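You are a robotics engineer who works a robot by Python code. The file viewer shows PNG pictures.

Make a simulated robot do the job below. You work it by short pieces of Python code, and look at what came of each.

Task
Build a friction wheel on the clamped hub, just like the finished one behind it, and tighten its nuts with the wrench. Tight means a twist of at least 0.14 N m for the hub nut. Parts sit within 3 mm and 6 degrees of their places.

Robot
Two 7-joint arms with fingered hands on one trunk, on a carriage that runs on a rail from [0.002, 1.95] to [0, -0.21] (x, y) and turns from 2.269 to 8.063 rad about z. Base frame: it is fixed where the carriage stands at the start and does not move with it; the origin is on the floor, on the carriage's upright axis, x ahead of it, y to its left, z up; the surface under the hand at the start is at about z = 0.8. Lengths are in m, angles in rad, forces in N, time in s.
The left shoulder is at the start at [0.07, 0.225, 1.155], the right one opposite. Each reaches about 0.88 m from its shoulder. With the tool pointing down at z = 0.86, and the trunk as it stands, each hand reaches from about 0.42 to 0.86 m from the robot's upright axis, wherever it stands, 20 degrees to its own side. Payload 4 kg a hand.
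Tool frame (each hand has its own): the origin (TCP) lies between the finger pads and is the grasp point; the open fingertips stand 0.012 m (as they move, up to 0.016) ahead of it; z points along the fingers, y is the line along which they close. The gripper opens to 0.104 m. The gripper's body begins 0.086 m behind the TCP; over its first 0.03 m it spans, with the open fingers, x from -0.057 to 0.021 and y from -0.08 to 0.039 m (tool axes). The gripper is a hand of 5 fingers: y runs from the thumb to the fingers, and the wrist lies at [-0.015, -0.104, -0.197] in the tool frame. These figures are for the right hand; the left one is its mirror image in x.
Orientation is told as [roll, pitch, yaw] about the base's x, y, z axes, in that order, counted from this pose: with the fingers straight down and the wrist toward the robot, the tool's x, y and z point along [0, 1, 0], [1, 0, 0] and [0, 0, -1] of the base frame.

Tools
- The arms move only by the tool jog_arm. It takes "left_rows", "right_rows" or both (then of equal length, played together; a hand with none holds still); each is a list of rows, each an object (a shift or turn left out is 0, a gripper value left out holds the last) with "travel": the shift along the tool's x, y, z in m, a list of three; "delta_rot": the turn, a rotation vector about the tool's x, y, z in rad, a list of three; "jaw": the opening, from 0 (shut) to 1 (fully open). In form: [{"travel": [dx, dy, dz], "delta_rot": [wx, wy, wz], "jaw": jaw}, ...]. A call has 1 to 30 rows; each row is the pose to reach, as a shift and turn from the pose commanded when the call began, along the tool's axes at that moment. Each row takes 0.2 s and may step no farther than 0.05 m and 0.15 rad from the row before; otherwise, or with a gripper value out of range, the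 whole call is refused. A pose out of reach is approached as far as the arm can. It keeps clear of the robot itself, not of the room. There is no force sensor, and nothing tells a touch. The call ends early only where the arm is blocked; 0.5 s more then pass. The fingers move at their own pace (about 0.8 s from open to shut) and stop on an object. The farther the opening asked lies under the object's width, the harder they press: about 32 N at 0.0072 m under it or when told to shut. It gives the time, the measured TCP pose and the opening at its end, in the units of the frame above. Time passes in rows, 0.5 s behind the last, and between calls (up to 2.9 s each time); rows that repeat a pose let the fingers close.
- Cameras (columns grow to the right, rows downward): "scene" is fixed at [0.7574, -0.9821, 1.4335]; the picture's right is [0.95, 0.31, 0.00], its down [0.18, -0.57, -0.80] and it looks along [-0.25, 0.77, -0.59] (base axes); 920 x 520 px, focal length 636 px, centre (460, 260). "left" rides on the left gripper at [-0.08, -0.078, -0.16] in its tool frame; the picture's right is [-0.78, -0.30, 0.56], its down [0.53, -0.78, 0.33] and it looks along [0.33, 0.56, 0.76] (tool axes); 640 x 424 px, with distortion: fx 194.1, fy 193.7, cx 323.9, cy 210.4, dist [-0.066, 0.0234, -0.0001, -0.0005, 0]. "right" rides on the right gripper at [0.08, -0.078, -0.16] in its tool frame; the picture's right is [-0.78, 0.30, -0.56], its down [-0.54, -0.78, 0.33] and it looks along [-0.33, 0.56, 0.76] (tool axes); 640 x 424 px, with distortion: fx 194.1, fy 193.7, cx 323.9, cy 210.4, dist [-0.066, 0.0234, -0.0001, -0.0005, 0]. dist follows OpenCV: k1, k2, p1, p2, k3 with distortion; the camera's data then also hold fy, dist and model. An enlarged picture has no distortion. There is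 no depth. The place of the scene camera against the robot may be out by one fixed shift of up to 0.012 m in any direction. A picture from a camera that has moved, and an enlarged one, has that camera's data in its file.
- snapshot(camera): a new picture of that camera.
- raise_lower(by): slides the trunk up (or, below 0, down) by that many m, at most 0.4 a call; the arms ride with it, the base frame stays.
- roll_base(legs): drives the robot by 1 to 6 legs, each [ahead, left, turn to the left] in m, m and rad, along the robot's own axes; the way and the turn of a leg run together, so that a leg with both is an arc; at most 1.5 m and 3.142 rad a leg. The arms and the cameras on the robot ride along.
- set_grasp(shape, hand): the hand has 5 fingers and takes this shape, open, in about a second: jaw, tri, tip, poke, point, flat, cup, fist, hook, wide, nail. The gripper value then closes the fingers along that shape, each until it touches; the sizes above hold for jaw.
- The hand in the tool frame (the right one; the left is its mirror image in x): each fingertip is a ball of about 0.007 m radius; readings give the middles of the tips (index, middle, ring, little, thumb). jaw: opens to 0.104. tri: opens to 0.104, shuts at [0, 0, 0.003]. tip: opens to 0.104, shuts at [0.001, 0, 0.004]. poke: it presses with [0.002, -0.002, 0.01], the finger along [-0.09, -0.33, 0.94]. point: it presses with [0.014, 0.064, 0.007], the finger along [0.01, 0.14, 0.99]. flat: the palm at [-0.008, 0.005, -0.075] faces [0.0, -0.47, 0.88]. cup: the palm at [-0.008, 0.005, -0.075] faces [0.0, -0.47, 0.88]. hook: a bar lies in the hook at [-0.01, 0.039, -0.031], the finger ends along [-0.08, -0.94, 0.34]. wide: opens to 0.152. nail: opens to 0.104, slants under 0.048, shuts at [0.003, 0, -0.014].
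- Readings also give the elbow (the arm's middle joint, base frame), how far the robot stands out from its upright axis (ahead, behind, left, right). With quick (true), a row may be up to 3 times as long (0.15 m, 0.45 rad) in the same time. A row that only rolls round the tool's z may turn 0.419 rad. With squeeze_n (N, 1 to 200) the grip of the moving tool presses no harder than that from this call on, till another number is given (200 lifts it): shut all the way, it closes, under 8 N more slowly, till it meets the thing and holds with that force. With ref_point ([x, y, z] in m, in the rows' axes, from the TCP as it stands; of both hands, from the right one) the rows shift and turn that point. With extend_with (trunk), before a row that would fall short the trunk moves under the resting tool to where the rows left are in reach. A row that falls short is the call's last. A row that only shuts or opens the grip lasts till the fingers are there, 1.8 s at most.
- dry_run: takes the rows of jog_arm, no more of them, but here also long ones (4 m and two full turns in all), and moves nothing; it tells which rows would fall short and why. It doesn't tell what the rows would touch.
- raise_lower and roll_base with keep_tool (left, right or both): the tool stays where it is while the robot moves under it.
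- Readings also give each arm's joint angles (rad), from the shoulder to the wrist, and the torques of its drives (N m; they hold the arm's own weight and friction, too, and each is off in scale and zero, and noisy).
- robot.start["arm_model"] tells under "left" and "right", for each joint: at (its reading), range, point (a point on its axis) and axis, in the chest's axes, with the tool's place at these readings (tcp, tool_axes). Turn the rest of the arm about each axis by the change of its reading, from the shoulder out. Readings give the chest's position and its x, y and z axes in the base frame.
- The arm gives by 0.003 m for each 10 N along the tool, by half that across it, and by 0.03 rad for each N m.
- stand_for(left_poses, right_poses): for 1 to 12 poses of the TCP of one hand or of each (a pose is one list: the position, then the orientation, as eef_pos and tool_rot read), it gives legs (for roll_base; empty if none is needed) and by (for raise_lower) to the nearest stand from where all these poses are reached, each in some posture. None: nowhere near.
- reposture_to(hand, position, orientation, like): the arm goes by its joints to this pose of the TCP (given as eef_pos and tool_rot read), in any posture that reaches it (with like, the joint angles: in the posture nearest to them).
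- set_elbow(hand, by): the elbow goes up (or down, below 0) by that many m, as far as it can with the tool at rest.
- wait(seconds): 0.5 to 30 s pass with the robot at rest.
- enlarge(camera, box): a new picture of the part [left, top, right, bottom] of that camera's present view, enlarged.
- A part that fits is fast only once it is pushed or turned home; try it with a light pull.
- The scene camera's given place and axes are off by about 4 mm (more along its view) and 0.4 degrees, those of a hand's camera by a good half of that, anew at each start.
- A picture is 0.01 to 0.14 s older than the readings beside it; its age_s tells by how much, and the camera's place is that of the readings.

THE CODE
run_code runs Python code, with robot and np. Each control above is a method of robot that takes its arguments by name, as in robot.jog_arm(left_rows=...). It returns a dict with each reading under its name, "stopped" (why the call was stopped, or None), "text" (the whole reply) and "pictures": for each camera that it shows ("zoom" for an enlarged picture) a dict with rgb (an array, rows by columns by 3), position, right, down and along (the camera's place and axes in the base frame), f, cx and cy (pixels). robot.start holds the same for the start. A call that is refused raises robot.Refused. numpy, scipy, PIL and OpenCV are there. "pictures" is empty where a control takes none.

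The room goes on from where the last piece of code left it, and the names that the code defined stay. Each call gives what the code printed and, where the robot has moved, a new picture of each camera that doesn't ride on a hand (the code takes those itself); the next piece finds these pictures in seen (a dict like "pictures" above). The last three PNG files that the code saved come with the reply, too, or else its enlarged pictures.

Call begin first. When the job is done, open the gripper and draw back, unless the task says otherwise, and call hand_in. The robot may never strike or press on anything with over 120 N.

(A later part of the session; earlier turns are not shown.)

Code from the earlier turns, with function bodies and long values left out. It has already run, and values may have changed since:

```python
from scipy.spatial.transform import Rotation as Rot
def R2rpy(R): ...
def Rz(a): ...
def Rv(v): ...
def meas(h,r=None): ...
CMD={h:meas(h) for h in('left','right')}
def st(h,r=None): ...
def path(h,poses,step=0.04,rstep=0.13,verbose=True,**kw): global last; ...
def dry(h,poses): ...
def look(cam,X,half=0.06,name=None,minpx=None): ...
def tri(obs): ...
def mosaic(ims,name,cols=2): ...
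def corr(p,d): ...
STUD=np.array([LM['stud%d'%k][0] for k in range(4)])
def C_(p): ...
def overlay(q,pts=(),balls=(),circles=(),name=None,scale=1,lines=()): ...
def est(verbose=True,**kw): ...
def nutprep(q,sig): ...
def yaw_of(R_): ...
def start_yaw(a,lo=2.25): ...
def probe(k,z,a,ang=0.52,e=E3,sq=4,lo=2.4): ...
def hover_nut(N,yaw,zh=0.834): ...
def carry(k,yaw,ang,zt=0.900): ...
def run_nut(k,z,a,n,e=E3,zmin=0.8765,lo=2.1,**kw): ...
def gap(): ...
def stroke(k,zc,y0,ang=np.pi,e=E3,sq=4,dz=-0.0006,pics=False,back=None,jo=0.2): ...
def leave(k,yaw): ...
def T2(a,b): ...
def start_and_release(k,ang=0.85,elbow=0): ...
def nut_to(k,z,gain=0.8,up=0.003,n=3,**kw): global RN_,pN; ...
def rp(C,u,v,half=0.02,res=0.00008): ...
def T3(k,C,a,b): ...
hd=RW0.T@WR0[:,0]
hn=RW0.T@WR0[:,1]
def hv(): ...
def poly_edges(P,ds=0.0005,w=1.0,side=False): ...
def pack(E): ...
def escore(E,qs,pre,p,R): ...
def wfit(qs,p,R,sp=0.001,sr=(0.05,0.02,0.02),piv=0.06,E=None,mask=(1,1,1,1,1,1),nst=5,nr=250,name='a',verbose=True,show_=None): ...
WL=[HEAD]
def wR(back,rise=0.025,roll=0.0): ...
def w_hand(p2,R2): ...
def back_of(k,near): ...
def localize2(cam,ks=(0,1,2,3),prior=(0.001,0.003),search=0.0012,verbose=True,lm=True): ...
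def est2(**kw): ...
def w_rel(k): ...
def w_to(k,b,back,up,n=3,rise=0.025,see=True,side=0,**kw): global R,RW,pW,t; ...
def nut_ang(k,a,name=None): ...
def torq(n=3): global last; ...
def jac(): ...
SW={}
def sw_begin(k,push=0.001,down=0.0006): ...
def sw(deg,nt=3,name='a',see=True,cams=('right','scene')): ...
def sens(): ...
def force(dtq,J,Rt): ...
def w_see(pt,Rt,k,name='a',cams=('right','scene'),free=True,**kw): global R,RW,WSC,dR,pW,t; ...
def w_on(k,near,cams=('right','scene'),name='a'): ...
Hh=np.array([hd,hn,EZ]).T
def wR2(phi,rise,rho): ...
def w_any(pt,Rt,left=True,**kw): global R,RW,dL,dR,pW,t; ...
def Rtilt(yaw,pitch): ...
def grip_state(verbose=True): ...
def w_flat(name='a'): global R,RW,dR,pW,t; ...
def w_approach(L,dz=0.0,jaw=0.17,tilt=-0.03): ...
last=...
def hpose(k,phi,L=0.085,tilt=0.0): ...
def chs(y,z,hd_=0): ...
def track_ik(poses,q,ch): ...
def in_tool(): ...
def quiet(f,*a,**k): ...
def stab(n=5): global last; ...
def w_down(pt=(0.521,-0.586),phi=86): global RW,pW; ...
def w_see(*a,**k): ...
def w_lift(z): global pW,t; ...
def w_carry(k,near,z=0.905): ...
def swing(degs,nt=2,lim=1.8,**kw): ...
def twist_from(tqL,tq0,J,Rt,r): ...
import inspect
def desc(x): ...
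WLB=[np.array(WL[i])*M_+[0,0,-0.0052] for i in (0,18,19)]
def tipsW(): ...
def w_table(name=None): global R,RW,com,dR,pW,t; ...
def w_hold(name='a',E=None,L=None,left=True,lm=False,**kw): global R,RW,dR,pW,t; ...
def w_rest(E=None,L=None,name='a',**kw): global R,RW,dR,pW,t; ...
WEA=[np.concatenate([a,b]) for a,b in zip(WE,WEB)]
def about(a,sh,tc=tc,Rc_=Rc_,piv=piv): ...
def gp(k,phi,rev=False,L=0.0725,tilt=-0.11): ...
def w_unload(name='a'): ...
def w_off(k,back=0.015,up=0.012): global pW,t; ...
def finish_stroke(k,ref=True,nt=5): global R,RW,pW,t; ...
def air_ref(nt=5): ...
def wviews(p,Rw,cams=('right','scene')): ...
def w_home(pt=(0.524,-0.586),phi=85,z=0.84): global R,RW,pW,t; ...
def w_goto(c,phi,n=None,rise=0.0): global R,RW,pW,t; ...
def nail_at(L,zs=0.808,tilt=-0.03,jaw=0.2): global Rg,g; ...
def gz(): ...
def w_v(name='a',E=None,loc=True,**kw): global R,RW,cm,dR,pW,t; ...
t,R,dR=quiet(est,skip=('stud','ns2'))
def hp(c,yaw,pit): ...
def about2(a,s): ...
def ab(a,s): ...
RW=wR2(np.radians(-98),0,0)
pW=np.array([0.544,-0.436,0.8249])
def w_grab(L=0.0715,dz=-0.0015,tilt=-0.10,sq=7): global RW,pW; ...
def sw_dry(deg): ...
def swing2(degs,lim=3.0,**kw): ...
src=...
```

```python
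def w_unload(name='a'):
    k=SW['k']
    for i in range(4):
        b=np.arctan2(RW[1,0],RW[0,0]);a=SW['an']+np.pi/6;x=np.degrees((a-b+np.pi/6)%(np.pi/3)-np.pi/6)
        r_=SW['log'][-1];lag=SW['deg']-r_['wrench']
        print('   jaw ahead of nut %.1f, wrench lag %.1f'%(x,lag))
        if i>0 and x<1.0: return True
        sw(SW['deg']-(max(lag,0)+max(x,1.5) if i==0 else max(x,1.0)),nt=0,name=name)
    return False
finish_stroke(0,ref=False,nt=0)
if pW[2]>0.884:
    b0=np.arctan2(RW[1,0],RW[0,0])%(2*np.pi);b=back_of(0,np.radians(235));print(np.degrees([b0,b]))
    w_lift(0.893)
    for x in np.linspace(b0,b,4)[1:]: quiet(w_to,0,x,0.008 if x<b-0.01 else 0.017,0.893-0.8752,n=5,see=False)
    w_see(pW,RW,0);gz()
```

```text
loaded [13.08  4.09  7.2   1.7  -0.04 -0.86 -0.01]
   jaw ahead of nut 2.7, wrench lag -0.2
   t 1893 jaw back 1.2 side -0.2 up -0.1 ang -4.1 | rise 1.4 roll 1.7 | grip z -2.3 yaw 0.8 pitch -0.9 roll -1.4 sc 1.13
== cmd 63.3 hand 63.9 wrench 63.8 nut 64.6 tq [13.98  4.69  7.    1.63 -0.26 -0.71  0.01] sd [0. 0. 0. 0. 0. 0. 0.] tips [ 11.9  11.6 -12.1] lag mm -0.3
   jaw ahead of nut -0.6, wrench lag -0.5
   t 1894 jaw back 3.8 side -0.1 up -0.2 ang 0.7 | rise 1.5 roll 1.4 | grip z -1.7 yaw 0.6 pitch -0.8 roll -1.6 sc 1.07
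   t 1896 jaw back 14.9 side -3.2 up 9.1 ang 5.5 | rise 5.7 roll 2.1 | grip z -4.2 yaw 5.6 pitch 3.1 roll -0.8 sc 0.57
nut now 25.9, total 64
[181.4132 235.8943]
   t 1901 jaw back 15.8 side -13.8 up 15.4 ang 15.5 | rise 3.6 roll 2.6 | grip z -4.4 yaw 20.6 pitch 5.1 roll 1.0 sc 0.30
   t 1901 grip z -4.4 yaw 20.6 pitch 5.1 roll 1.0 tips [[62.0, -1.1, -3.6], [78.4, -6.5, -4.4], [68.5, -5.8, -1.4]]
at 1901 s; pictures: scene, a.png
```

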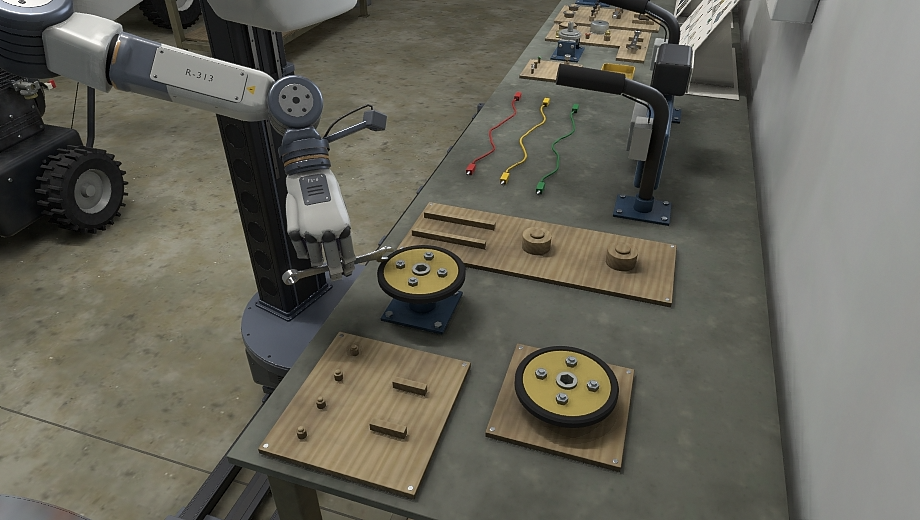

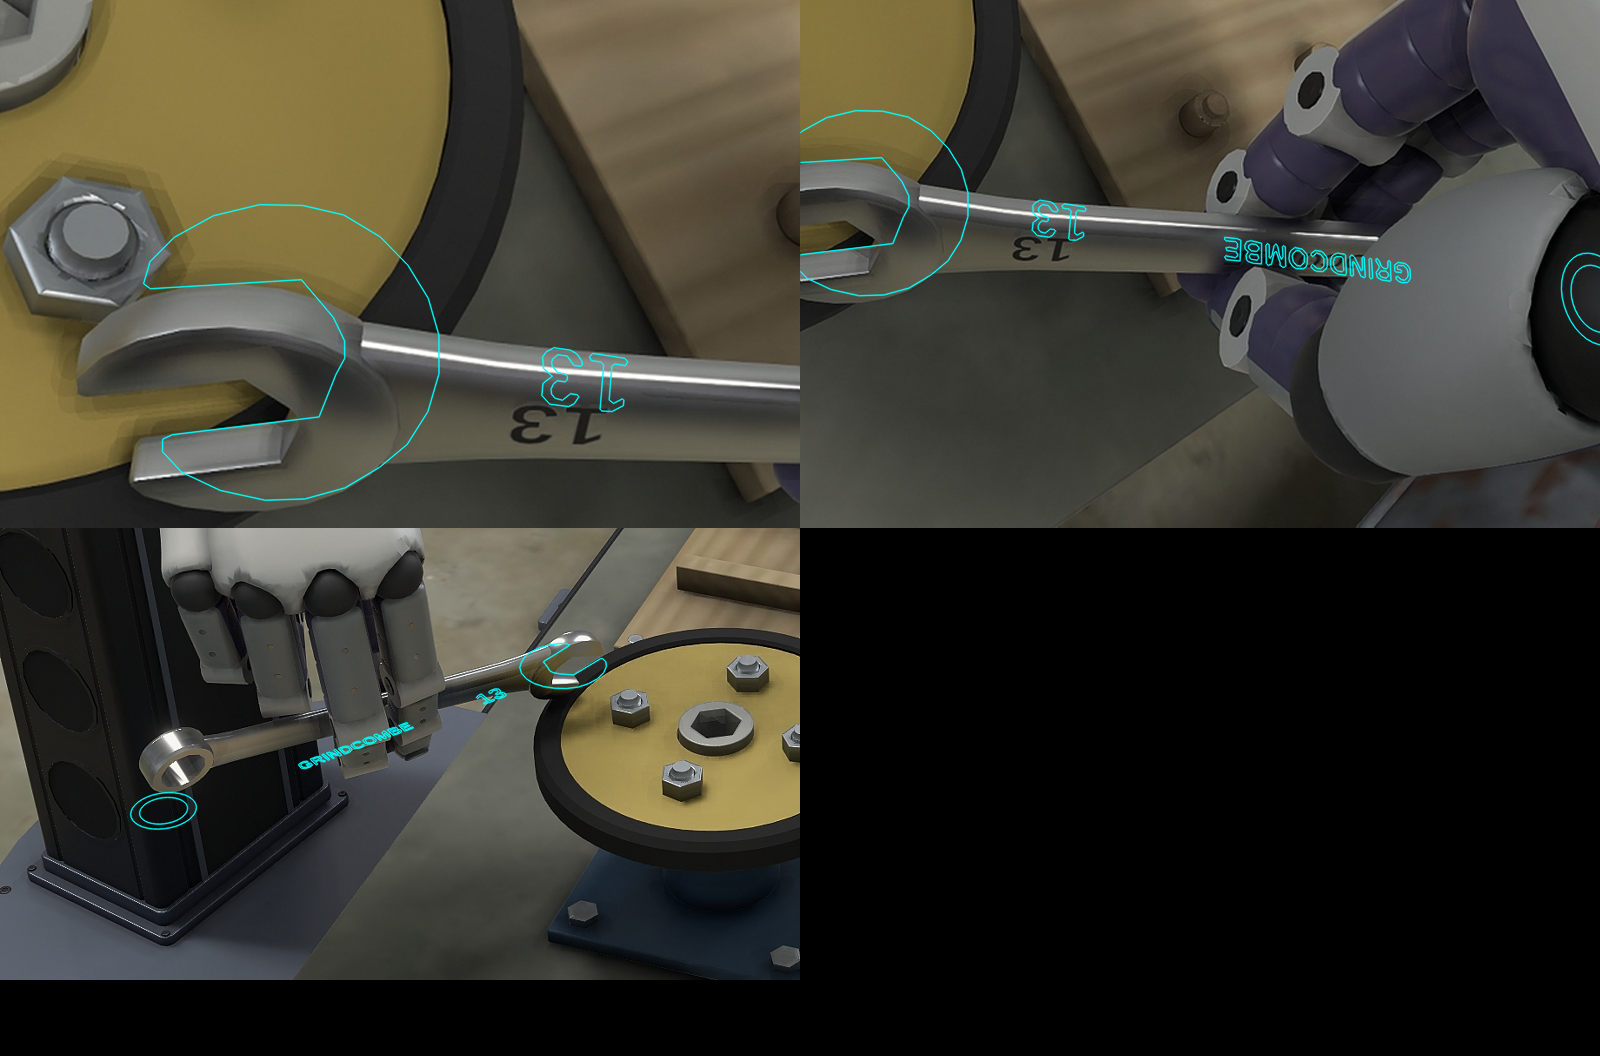

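```python
print(last['right_fingertips'],last['right_opening'],meas('right')[0],R2rpy(meas('right')[1]))
t,R,dR=est2();dL=quiet(localize2,'left',prior=(0.003,0.006),search=0.003)
T=tipsW();c=T[[0,1,4]].mean(0)+[0,0,0.012]
qs=[C_(look('scene',c,0.06)),corr(look('right',c+[0.025,0.03,0],0.06),dR),corr(look('left',c,0.08),dL)]
mosaic(qs,'b');print(T[[0,1,4]])
```

```text
[[0.0083, 0.0014, 0.0028], [-0.0089, 0.0023, 0.0022], [-0.0263, -0.0043, -0.0647], [-0.0376, -0.0046, -0.0711], [0.0008, -0.0007, 0.0001]] 0.0007 [ 0.394  -0.3722  0.8921] [ 0.034 -0.018 -0.948]
right nuts 0:0.33/0.08 1:0.33/0.04 2:0.32/0.05 3:0.33/0.08 d [-0.  -0.  -0.1 -0.1 -0.3  0.4]
  true-cmd mm [ 1.1  0.  -0.3] rot [-0.006 -0.003  0.004]
[[ 0.4011 -0.3682  0.8882]
 [ 0.3877 -0.379   0.8882]
 [ 0.3937 -0.3709  0.8906]]
at 1901 s; pictures: b.png
```

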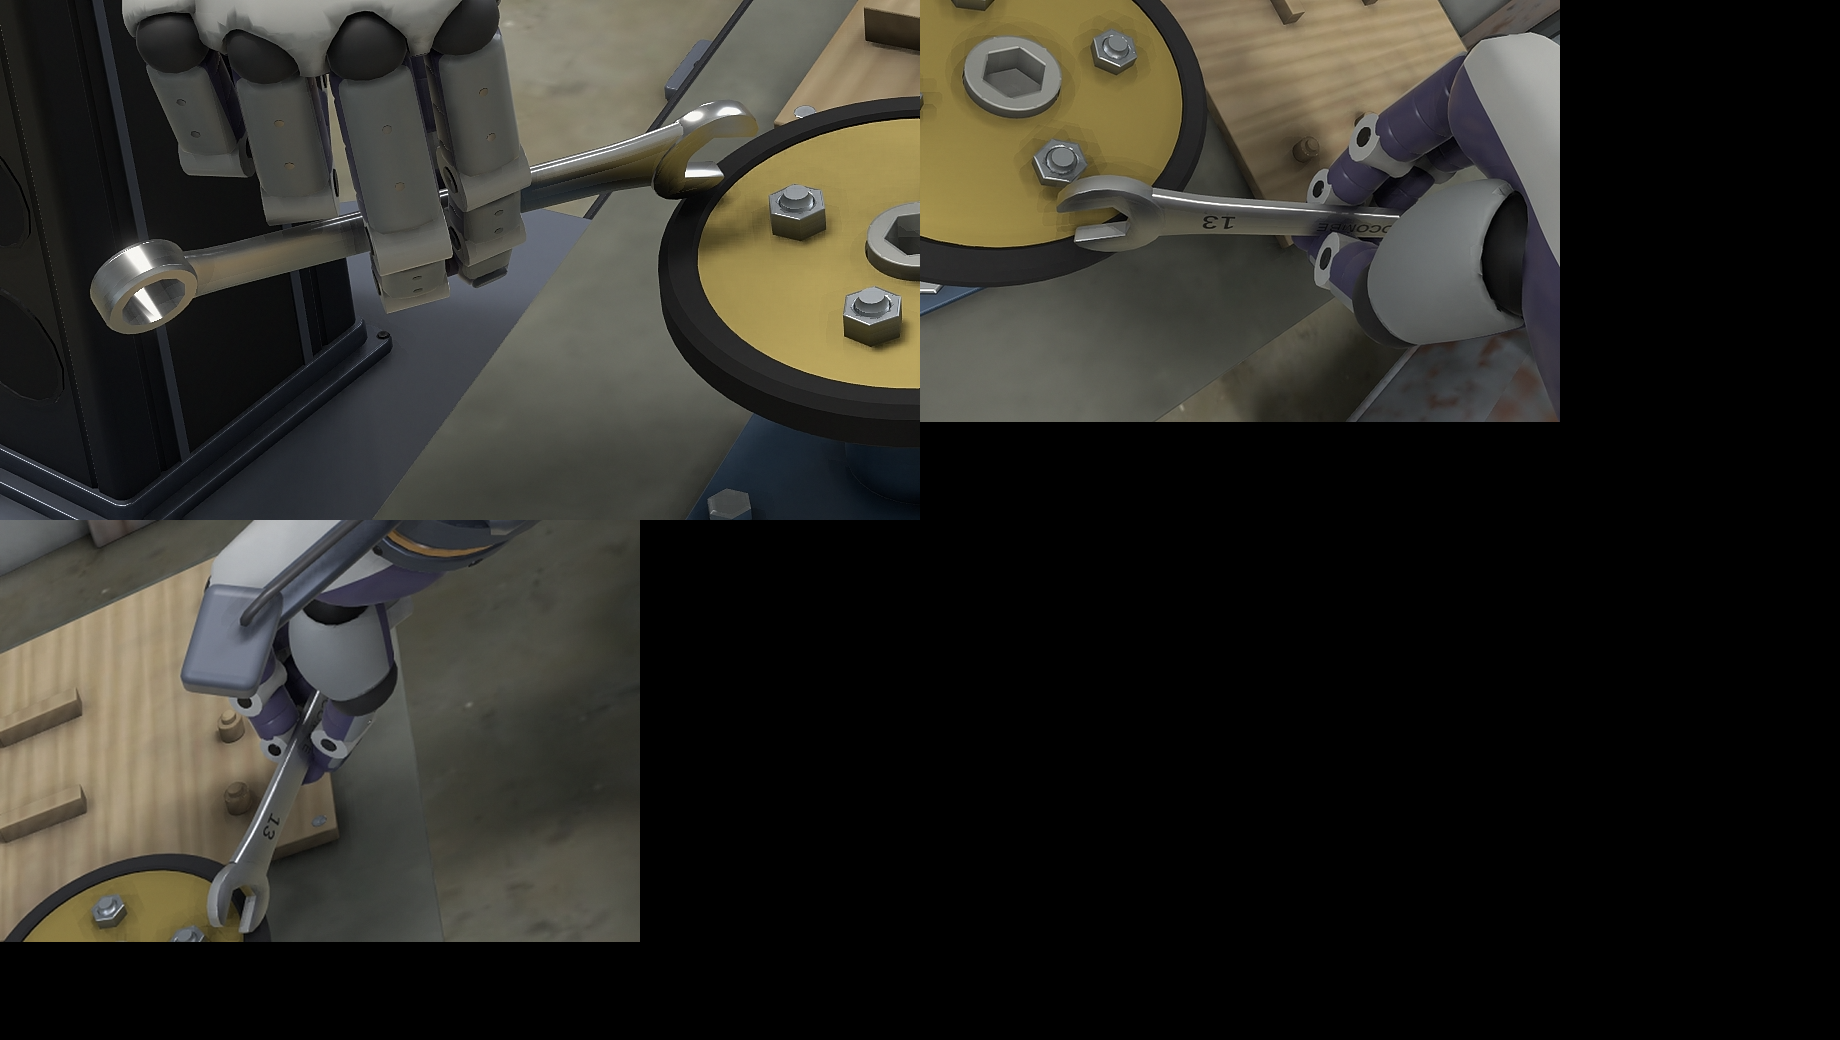

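```python
def multi(qs,c0,phis,rhos,rises=(0,),L=0.0715):
    best=None;pre=[nutprep(q,1.0) for q in qs]
    for ph in phis:
      for rho in rhos:
        for ri in rises:
          Rt=wR2(np.radians(ph),np.radians(ri),np.radians(rho));pt=c0-Rt@hd*L+Rt[:,2]*0.0026
          p_,R_=wfit(qs,pt,Rt,E=WEA,name=None,verbose=False,sp=0.003,sr=(0.12,0.06,0.06),piv=0.0725,nr=1200,nst=4)
          s=escore(WEA,qs,pre,p_,R_)
          if best is None or s>best[0]: best=(s,p_,R_)
    print('score',best[0]);return best[1:]
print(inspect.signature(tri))
pW,RW=multi(qs,c,(228,236,244),(55,75),(0,6))
pW,RW=wfit(qs,pW,RW,E=WEA,name=None,sp=0.001,sr=(0.06,0.03,0.03),piv=0.0,nr=2500,nst=8)
cm=pW+RW@hd*0.0725+RW[:,2]*-0.0026;hw=RW@hd
print(pW,cm,'phi %.1f rise %.1f rho %.1f'%(np.degrees(np.arctan2(hw[1],hw[0])),np.degrees(np.arcsin(hw[2])),np.degrees(np.arctan2((RW@hn)[2],RW[2,2]))),np.round((T[[0,1,4]]-cm)@RW@Hh*1000,1).tolist())
mosaic([overlay(q,balls=[(x,0.007) for x in T[[0,1,4]]],lines=[pW+l@RW.T for l in (WLB if (q['position']-cm)@RW[:,2]<0 else WL)]) for q in qs],'a')
```

```text
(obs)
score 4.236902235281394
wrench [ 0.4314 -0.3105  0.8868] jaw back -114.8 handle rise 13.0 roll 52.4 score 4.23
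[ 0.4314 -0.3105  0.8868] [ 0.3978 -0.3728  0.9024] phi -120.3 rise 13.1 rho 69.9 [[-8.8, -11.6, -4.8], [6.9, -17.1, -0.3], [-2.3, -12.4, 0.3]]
at 1901 s; pictures: a.png
```

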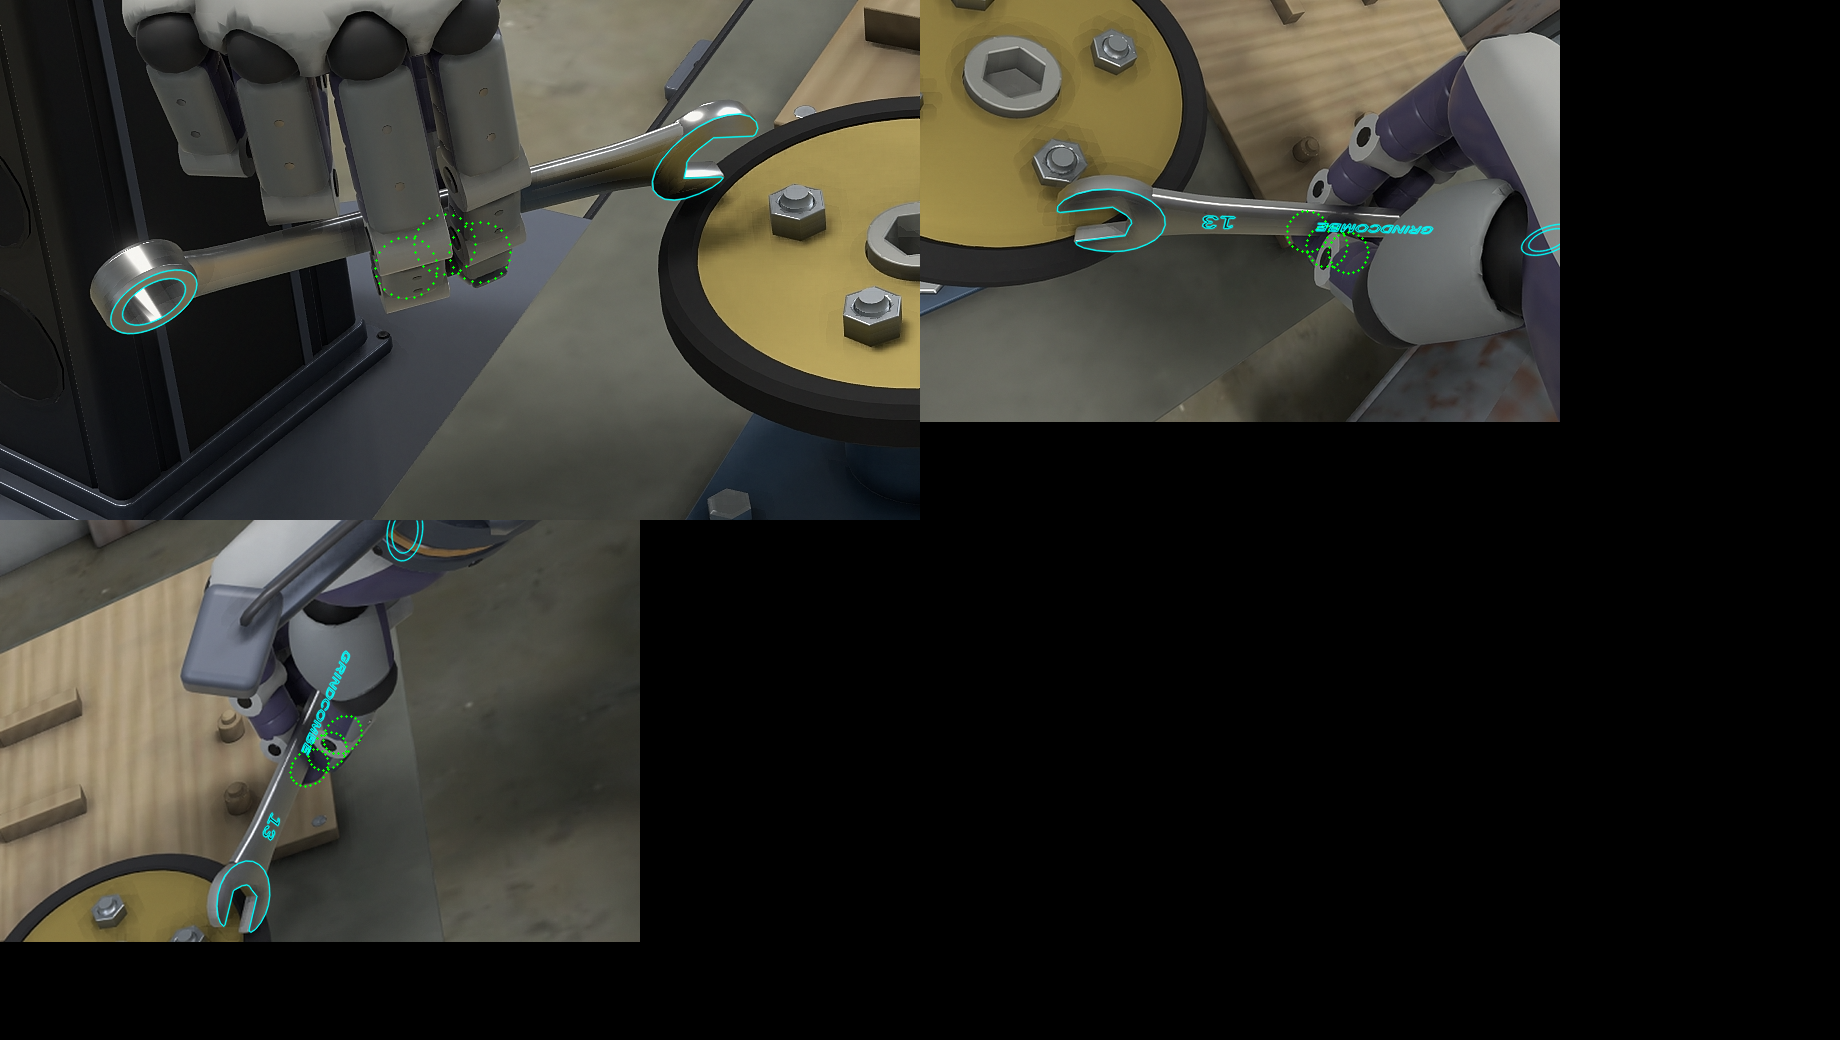

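```python
def w_c(name='a',**kw):
    global t,R,dR,pW,RW,cm
    t,R,dR=quiet(est2) if kw.pop('nuts',True) else quiet(est,skip=('stud','ns2'))
    hw=RW@hd;c=pW+hw*0.075;T=tipsW()
    qs=[C_(look('scene',c,0.065)),corr(look('right',pW+hw*0.03,0.055),dR),corr(look('left',c-hw*0.02,0.08),dL)]
    a=dict(sp=0.002,sr=(0.15,0.1,0.08),piv=0.0725,nr=3500,nst=8);a.update(kw)
    pW,RW=wfit(qs,pW,RW,E=WEA,name=None,verbose=False,**a)
    pW,RW=wfit(qs,pW,RW,E=WEA,name=None,verbose=False,sp=0.001,sr=(0.08,0.05,0.03),piv=0.0,nr=2000,nst=6)
    cm=pW+RW@hd*0.0725+RW[:,2]*-0.0026;hw=RW@hd
    print('t %.0f jaw'%last['time'],np.round(pW,4),'com',np.round(cm,4),'phi %.1f rise %.1f rho %.1f'%(np.degrees(np.arctan2(hw[1],hw[0])),np.degrees(np.arcsin(hw[2])),np.degrees(np.arctan2((RW@hn)[2],RW[2,2]))),'tips',np.round((T[[0,1,4]]-cm)@RW@Hh*1000,1).tolist())
    if name: mosaic([overlay(q,balls=[(x,0.007) for x in T[[0,1,4]]],lines=[pW+l@RW.T for l in (WLB if (q['position']-cm)@RW[:,2]<0 else WL)]) for q in qs],name)
def rigid_move(piv,D,sh,n):
    global pW,RW,cm
    tc,Rc_=CMD['right'];pv=np.array(piv)+(tc-t);rv=Rot.from_matrix(D).as_rotvec();sh=np.array(sh,float)
    P=[(pv+Rv(rv*s)@(tc-pv)+sh*s,Rv(rv*s)@Rc_,None,1) for s in (1-np.cos(np.linspace(0,np.pi,n+1)[1:]))/2]
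    tx=dry('right',[P[n//2],P[-1]])
    if 'short' in tx: print(tx[:300]);return False
    ok=path('right',P,verbose=False);pW=piv+D@(pW-piv)+sh;cm=piv+D@(cm-piv)+sh;RW=D@RW;return ok
rigid_move(pW.copy(),Rz(0.55),[0,0,0],16);w_c()
```

```text
t 1905 jaw [ 0.4312 -0.3104  0.8867] com [ 0.4352 -0.3812  0.9019] phi -88.8 rise 12.8 rho 69.7 tips [[-8.8, -11.5, -4.8], [6.9, -17.0, -0.3], [-2.3, -12.3, 0.2]]
at 1905 s; pictures: scene, a.png
```

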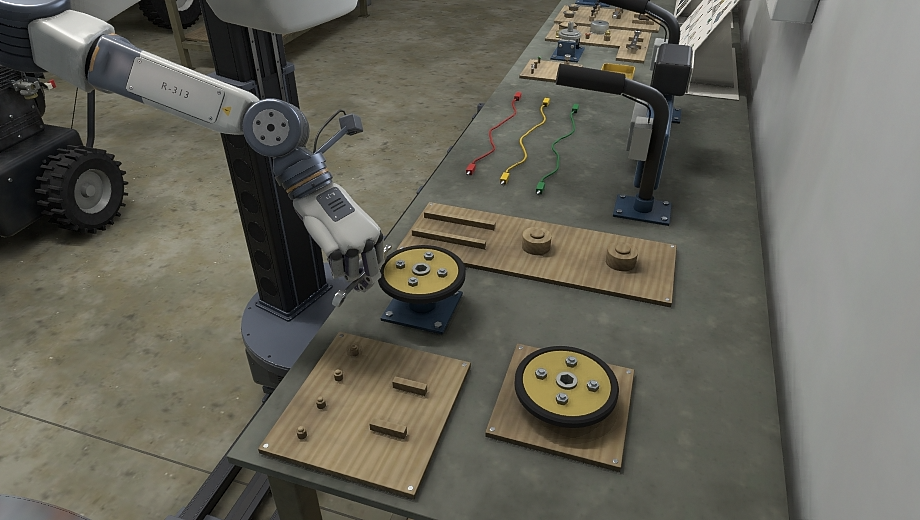

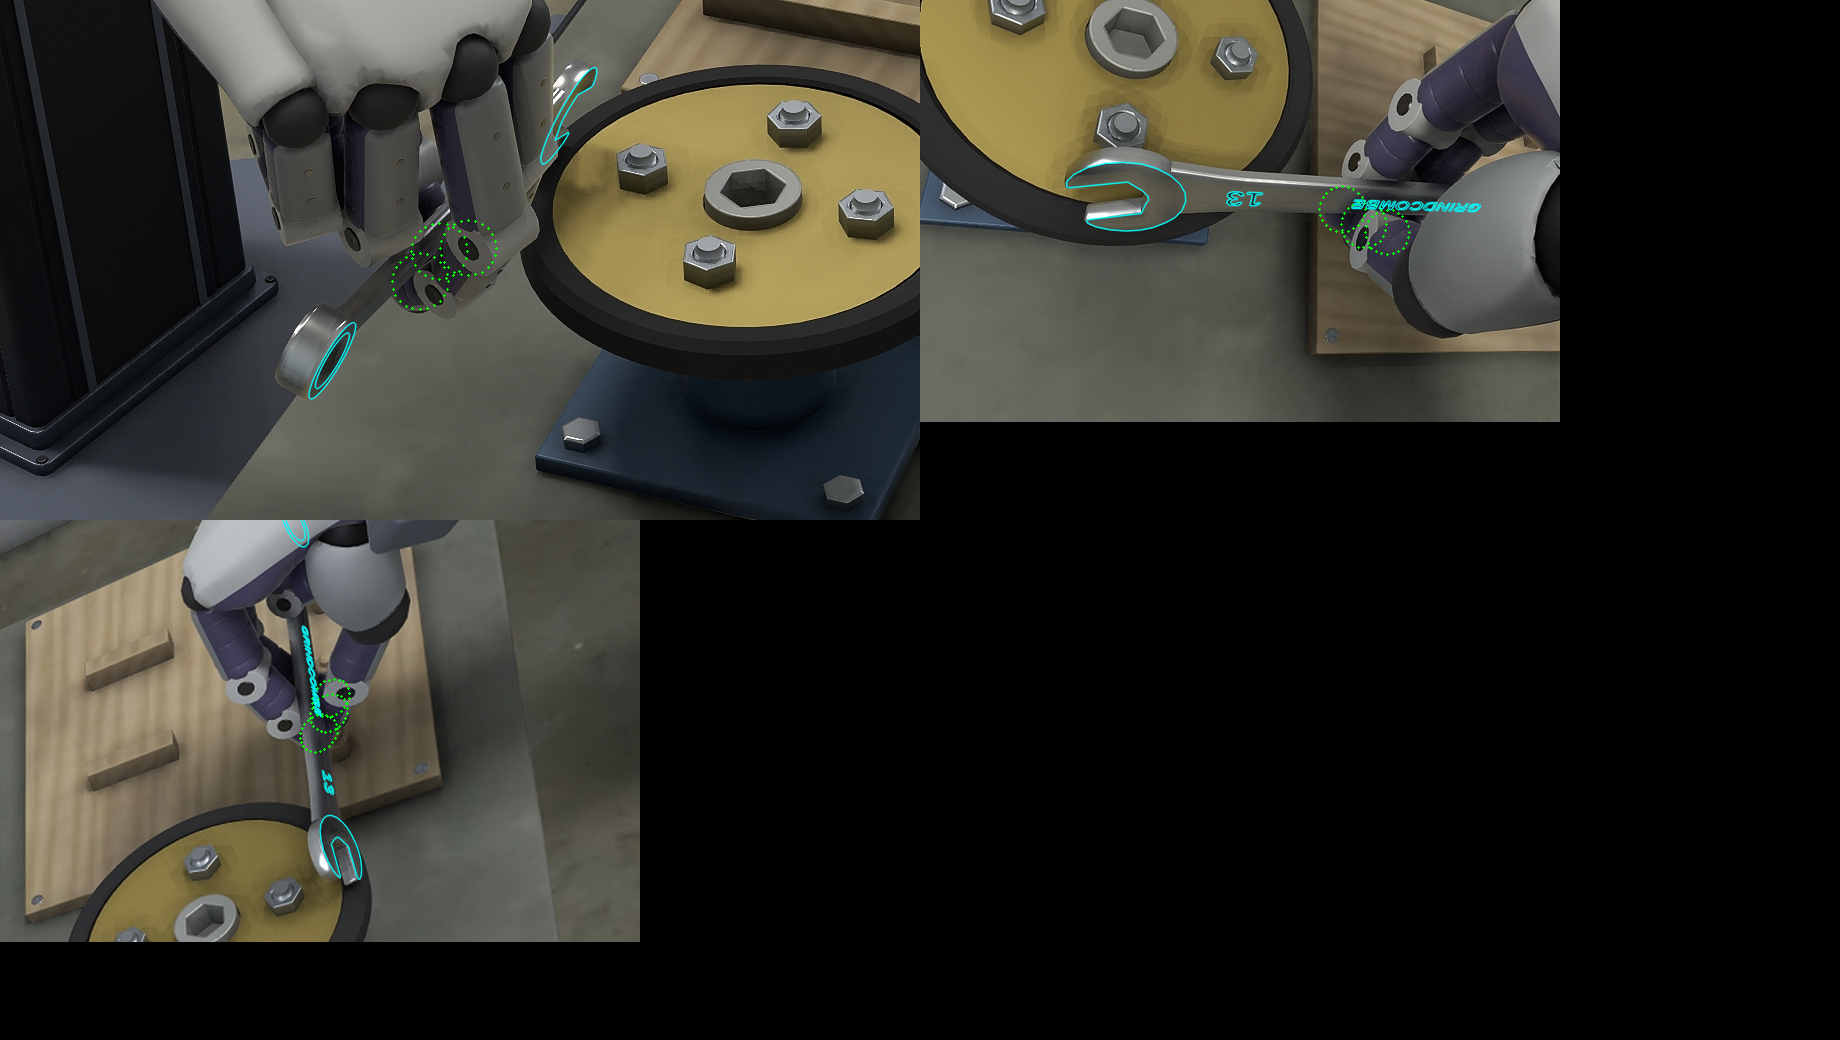

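```python
w_c()
```

```text
t 1905 jaw [ 0.4312 -0.3104  0.8867] com [ 0.4352 -0.3812  0.9019] phi -88.8 rise 12.8 rho 69.7 tips [[-8.8, -11.6, -4.8], [6.9, -17.0, -0.3], [-2.3, -12.3, 0.2]]
at 1905 s; pictures: a.png
```

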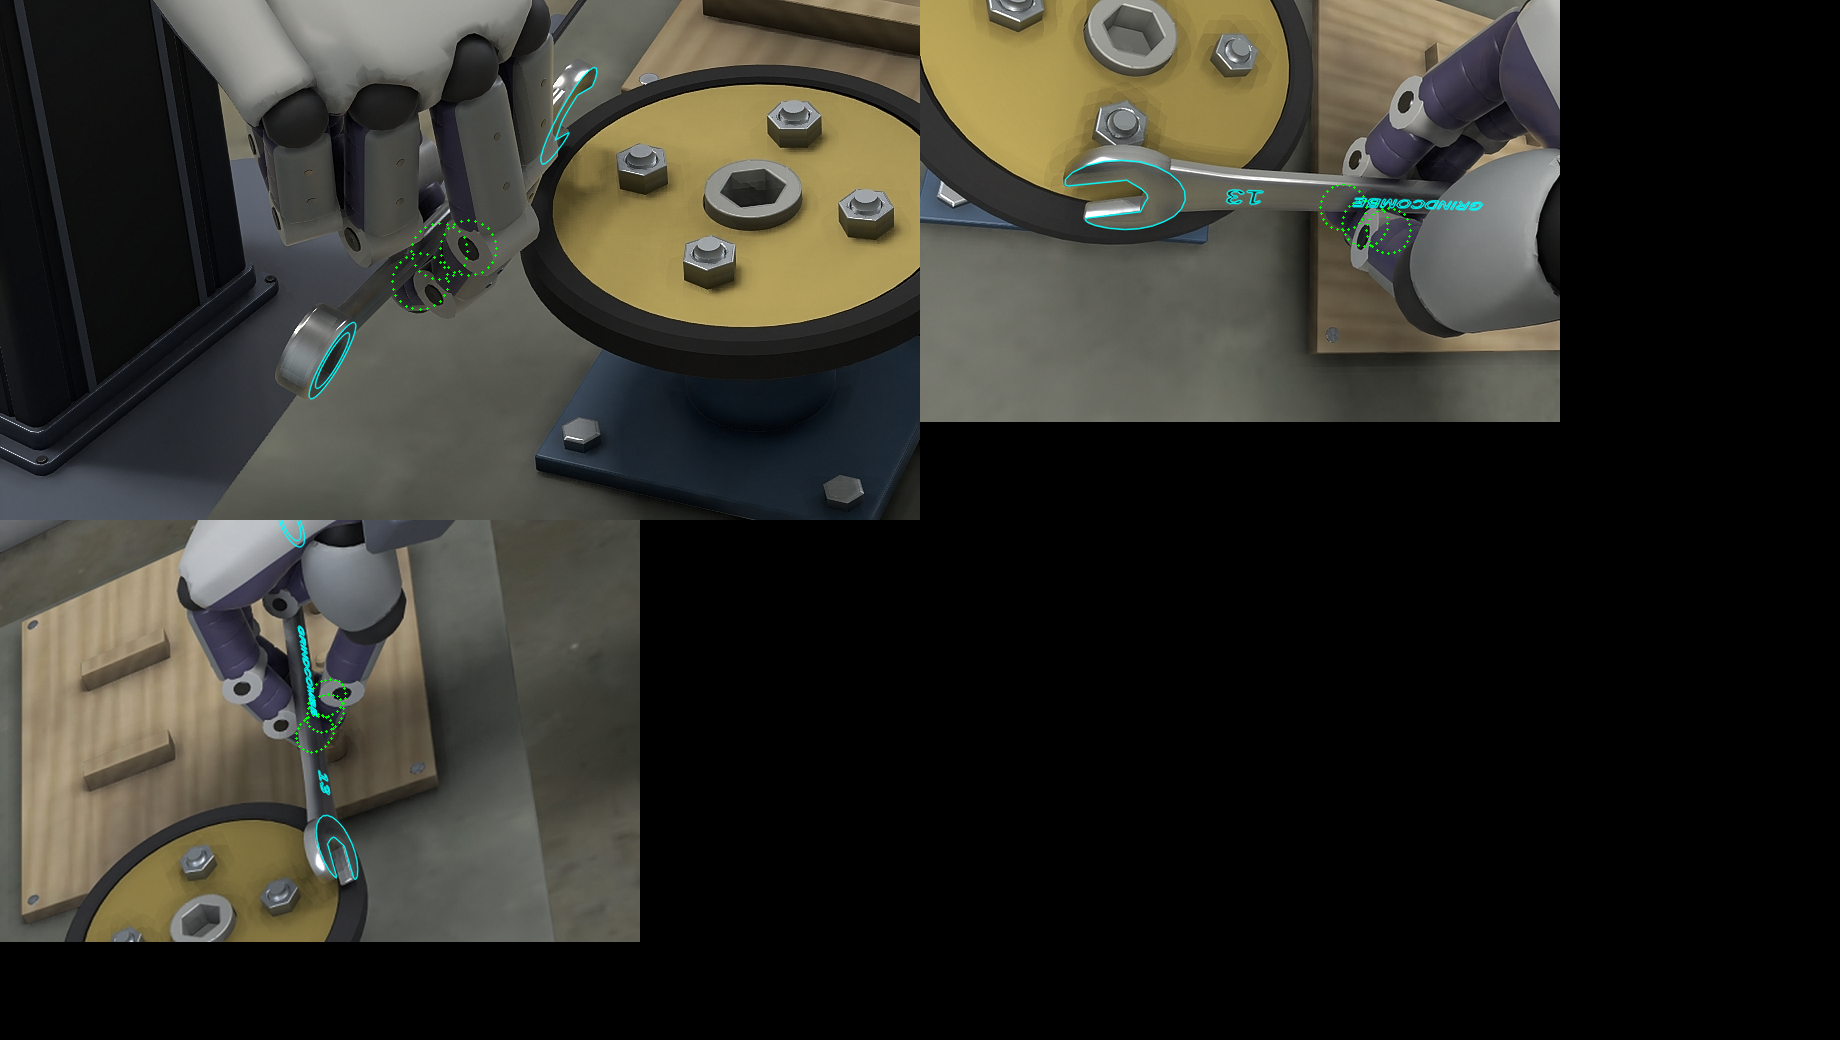

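```python
hw=RW@hd;hh=np.r_[hw[:2],0];hh/=np.linalg.norm(hh);ax=np.cross(hw,hh);ax/=np.linalg.norm(ax)
print(ax, CMD['right'][0], R2rpy(CMD['right'][1]))
ok=rigid_move(cm.copy(),Rv(ax*0.2),[0,0,0.008],10)
print(ok);st('right');w_c()
```

```text
[0.9998 0.0216 0.    ] [ 0.43   -0.3827  0.8925] [ 0.0348 -0.0101 -0.4005]
True
right t 1907.1 p [ 0.4314 -0.3799  0.8997] rpy [ 0.216  0.073 -0.386] open 0.0007 err mm [ 1.4  0.5 -0.8] er [-0.001  0.002  0.009] q [1.232, 1.332, -1.588, 1.627, 1.326, -0.635, 0.62] 
t 1907 jaw [ 0.4304 -0.308   0.909 ] com [ 0.4349 -0.3804  0.91  ] phi -88.4 rise 1.5 rho 70.0 tips [[-8.8, -11.5, -4.7], [6.8, -17.0, -0.1], [-2.4, -12.3, 0.3]]
at 1907 s; pictures: scene, a.png
```

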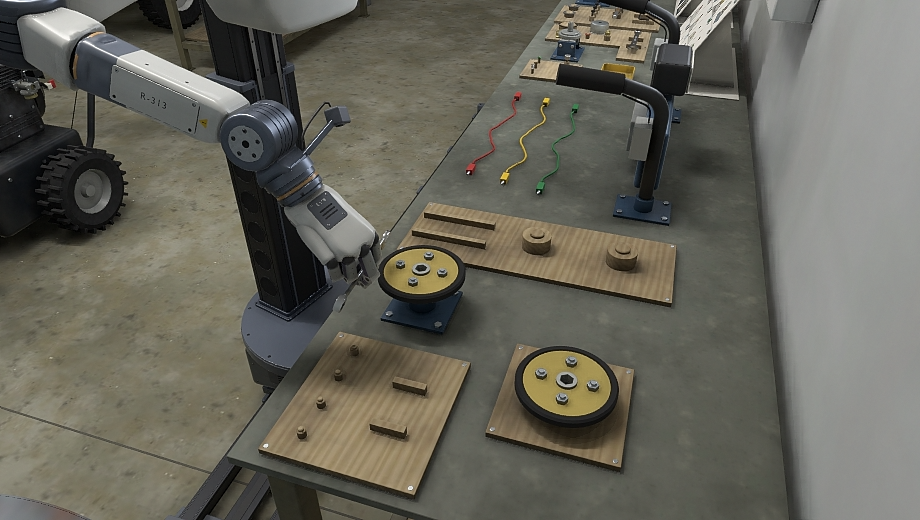

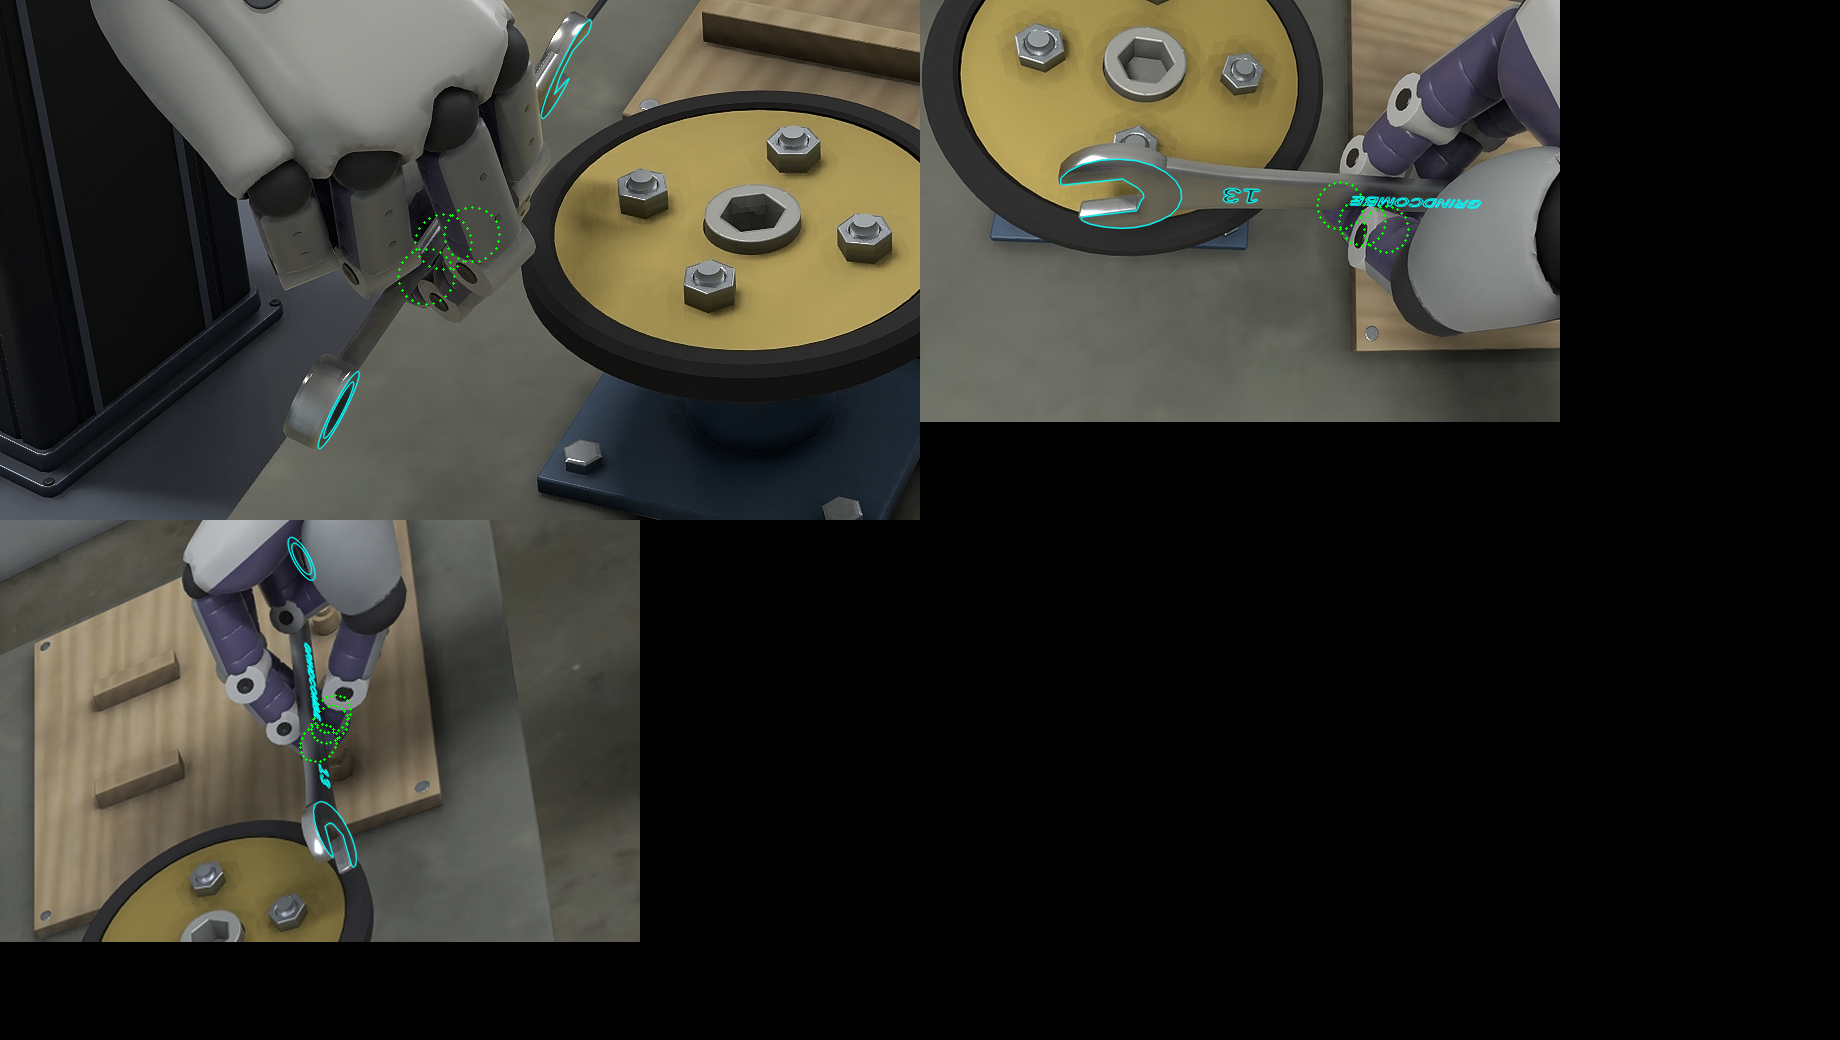

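```python
ok=rigid_move(cm.copy(),Rz(np.radians(-1.5)),np.array([0.530,-0.511,0.905])-cm,18)
print(ok)
if ok: ok=rigid_move(cm.copy(),np.eye(3),[0,0,-0.05],8)
st('right');w_c(nuts=False)
```

```text
True
right t 1913.1 p [ 0.5267 -0.5101  0.8455] rpy [ 0.214  0.073 -0.421] open 0.0007 err mm [ 1.5  0.7 -0. ] er [-0.003  0.003  0.   ] q [1.127, 0.806, -1.312, 0.503, 1.862, -0.756, -0.29] 
t 1913 jaw [ 0.5284 -0.4387  0.8543] com [ 0.5305 -0.5112  0.8552] phi -90.2 rise 1.4 rho 70.7 tips [[-8.7, -12.5, -4.9], [6.9, -17.9, -0.2], [-1.3, -12.9, -0.2]]
at 1913 s; pictures: scene, a.png
```

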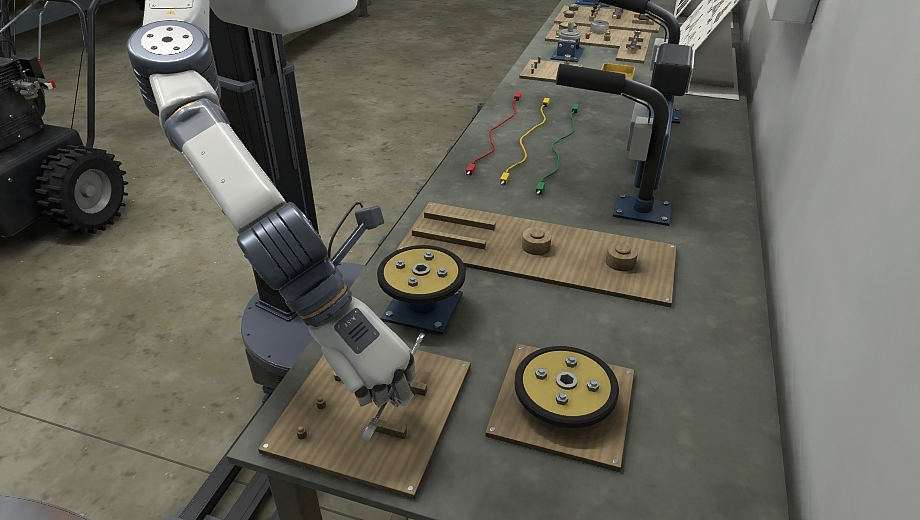

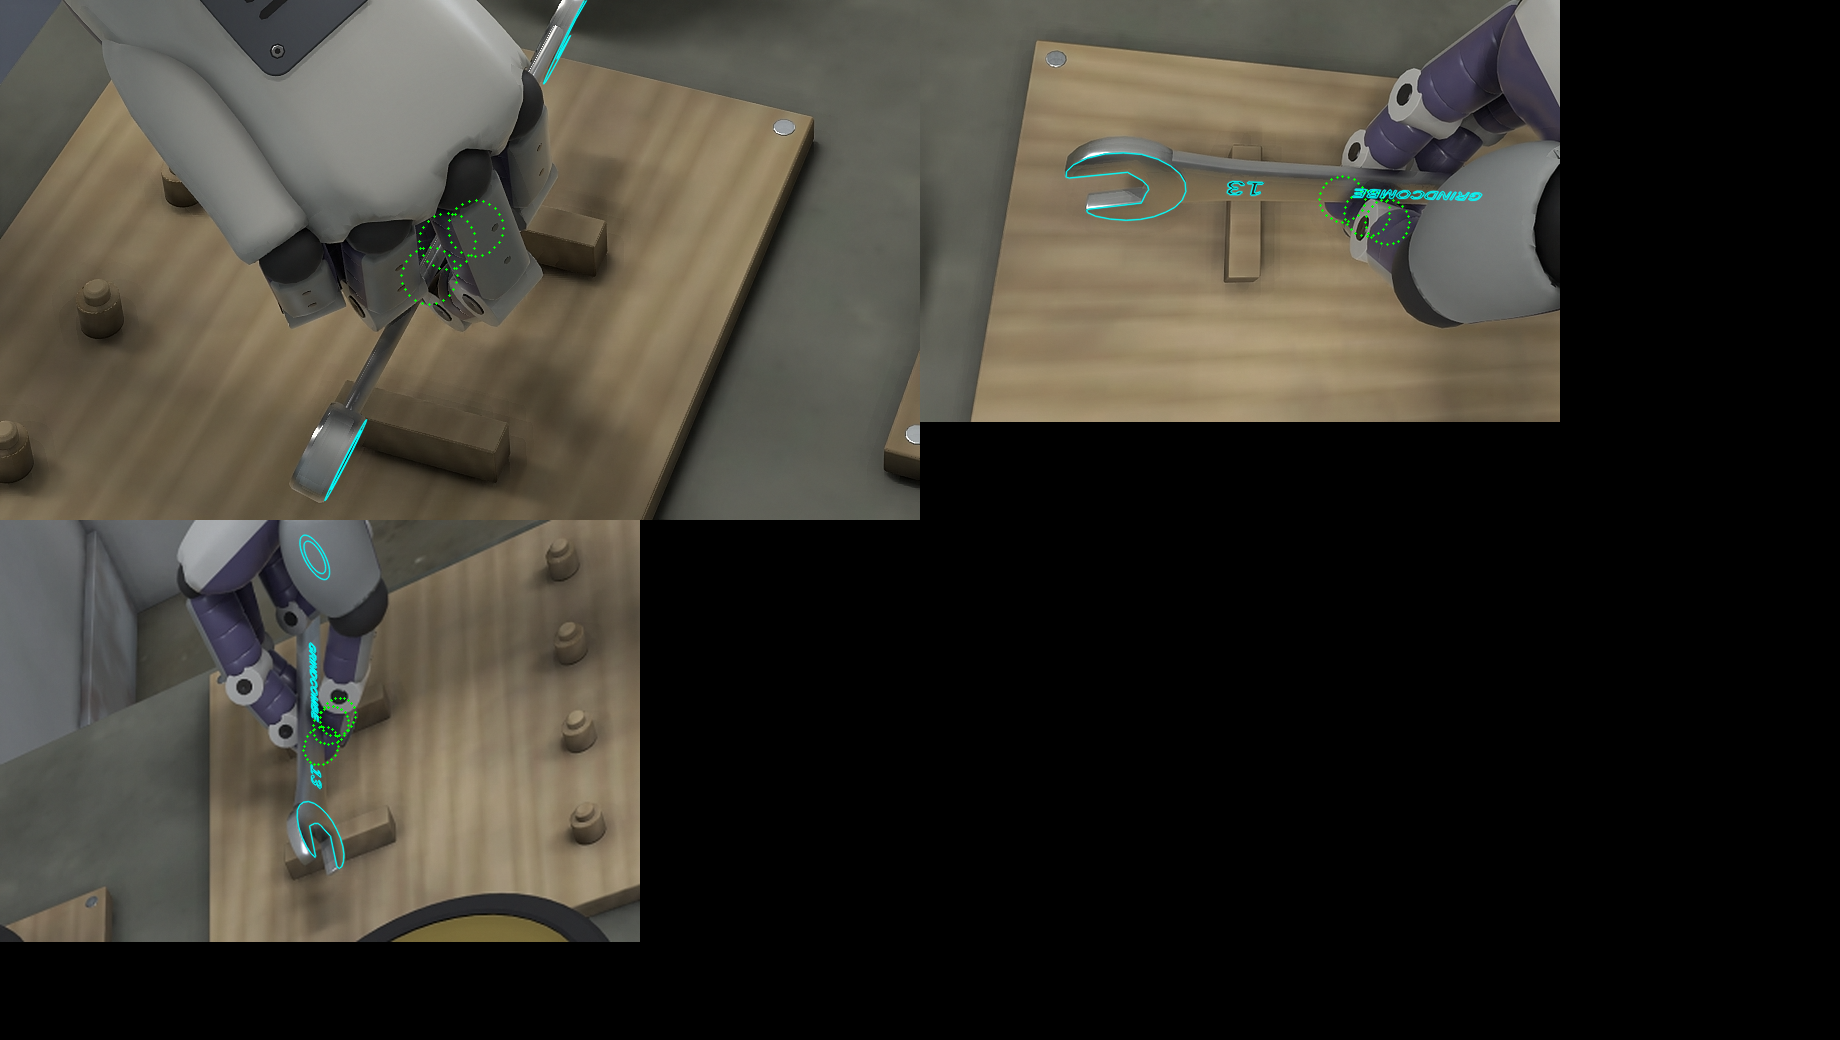

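```python
hw=RW@hd
ok=rigid_move(cm.copy(),Rv(np.array([0,1,0])*0.25),[-0.002,0,-0.012],8)
st('right');w_c(nuts=False);print(np.round(tipsW(),4))
```

```text
right hand would fall short: row 2 (row 2: the arm is stretched; short by 0.005 m and 0.122 rad; the last pose is in reach with the trunk moved by -0.1 m; with extend_with the robot looks for a place from which the rows are in reach)
right fingertips at the last pose, as now bent (base frame): [[0.5
right t 1913.1 p [ 0.5267 -0.5101  0.8455] rpy [ 0.214  0.073 -0.421] open 0.0007 err mm [ 1.5  0.7 -0. ] er [-0.003  0.003  0.   ] q [1.127, 0.806, -1.312, 0.503, 1.862, -0.756, -0.29] 
t 1913 jaw [ 0.5284 -0.4387  0.8543] com [ 0.5306 -0.5112  0.8552] phi -90.2 rise 1.4 rho 70.8 tips [[-8.8, -12.5, -4.9], [6.9, -17.9, -0.1], [-1.3, -12.9, -0.1]]
[[ 0.5311 -0.5027  0.8416]
 [ 0.5248 -0.5185  0.8385]
 [ 0.51   -0.5461  0.9004]
 [ 0.5049 -0.5575  0.9043]
 [ 0.5264 -0.5102  0.843 ]]
at 1913 s; pictures: scene, a.png
```

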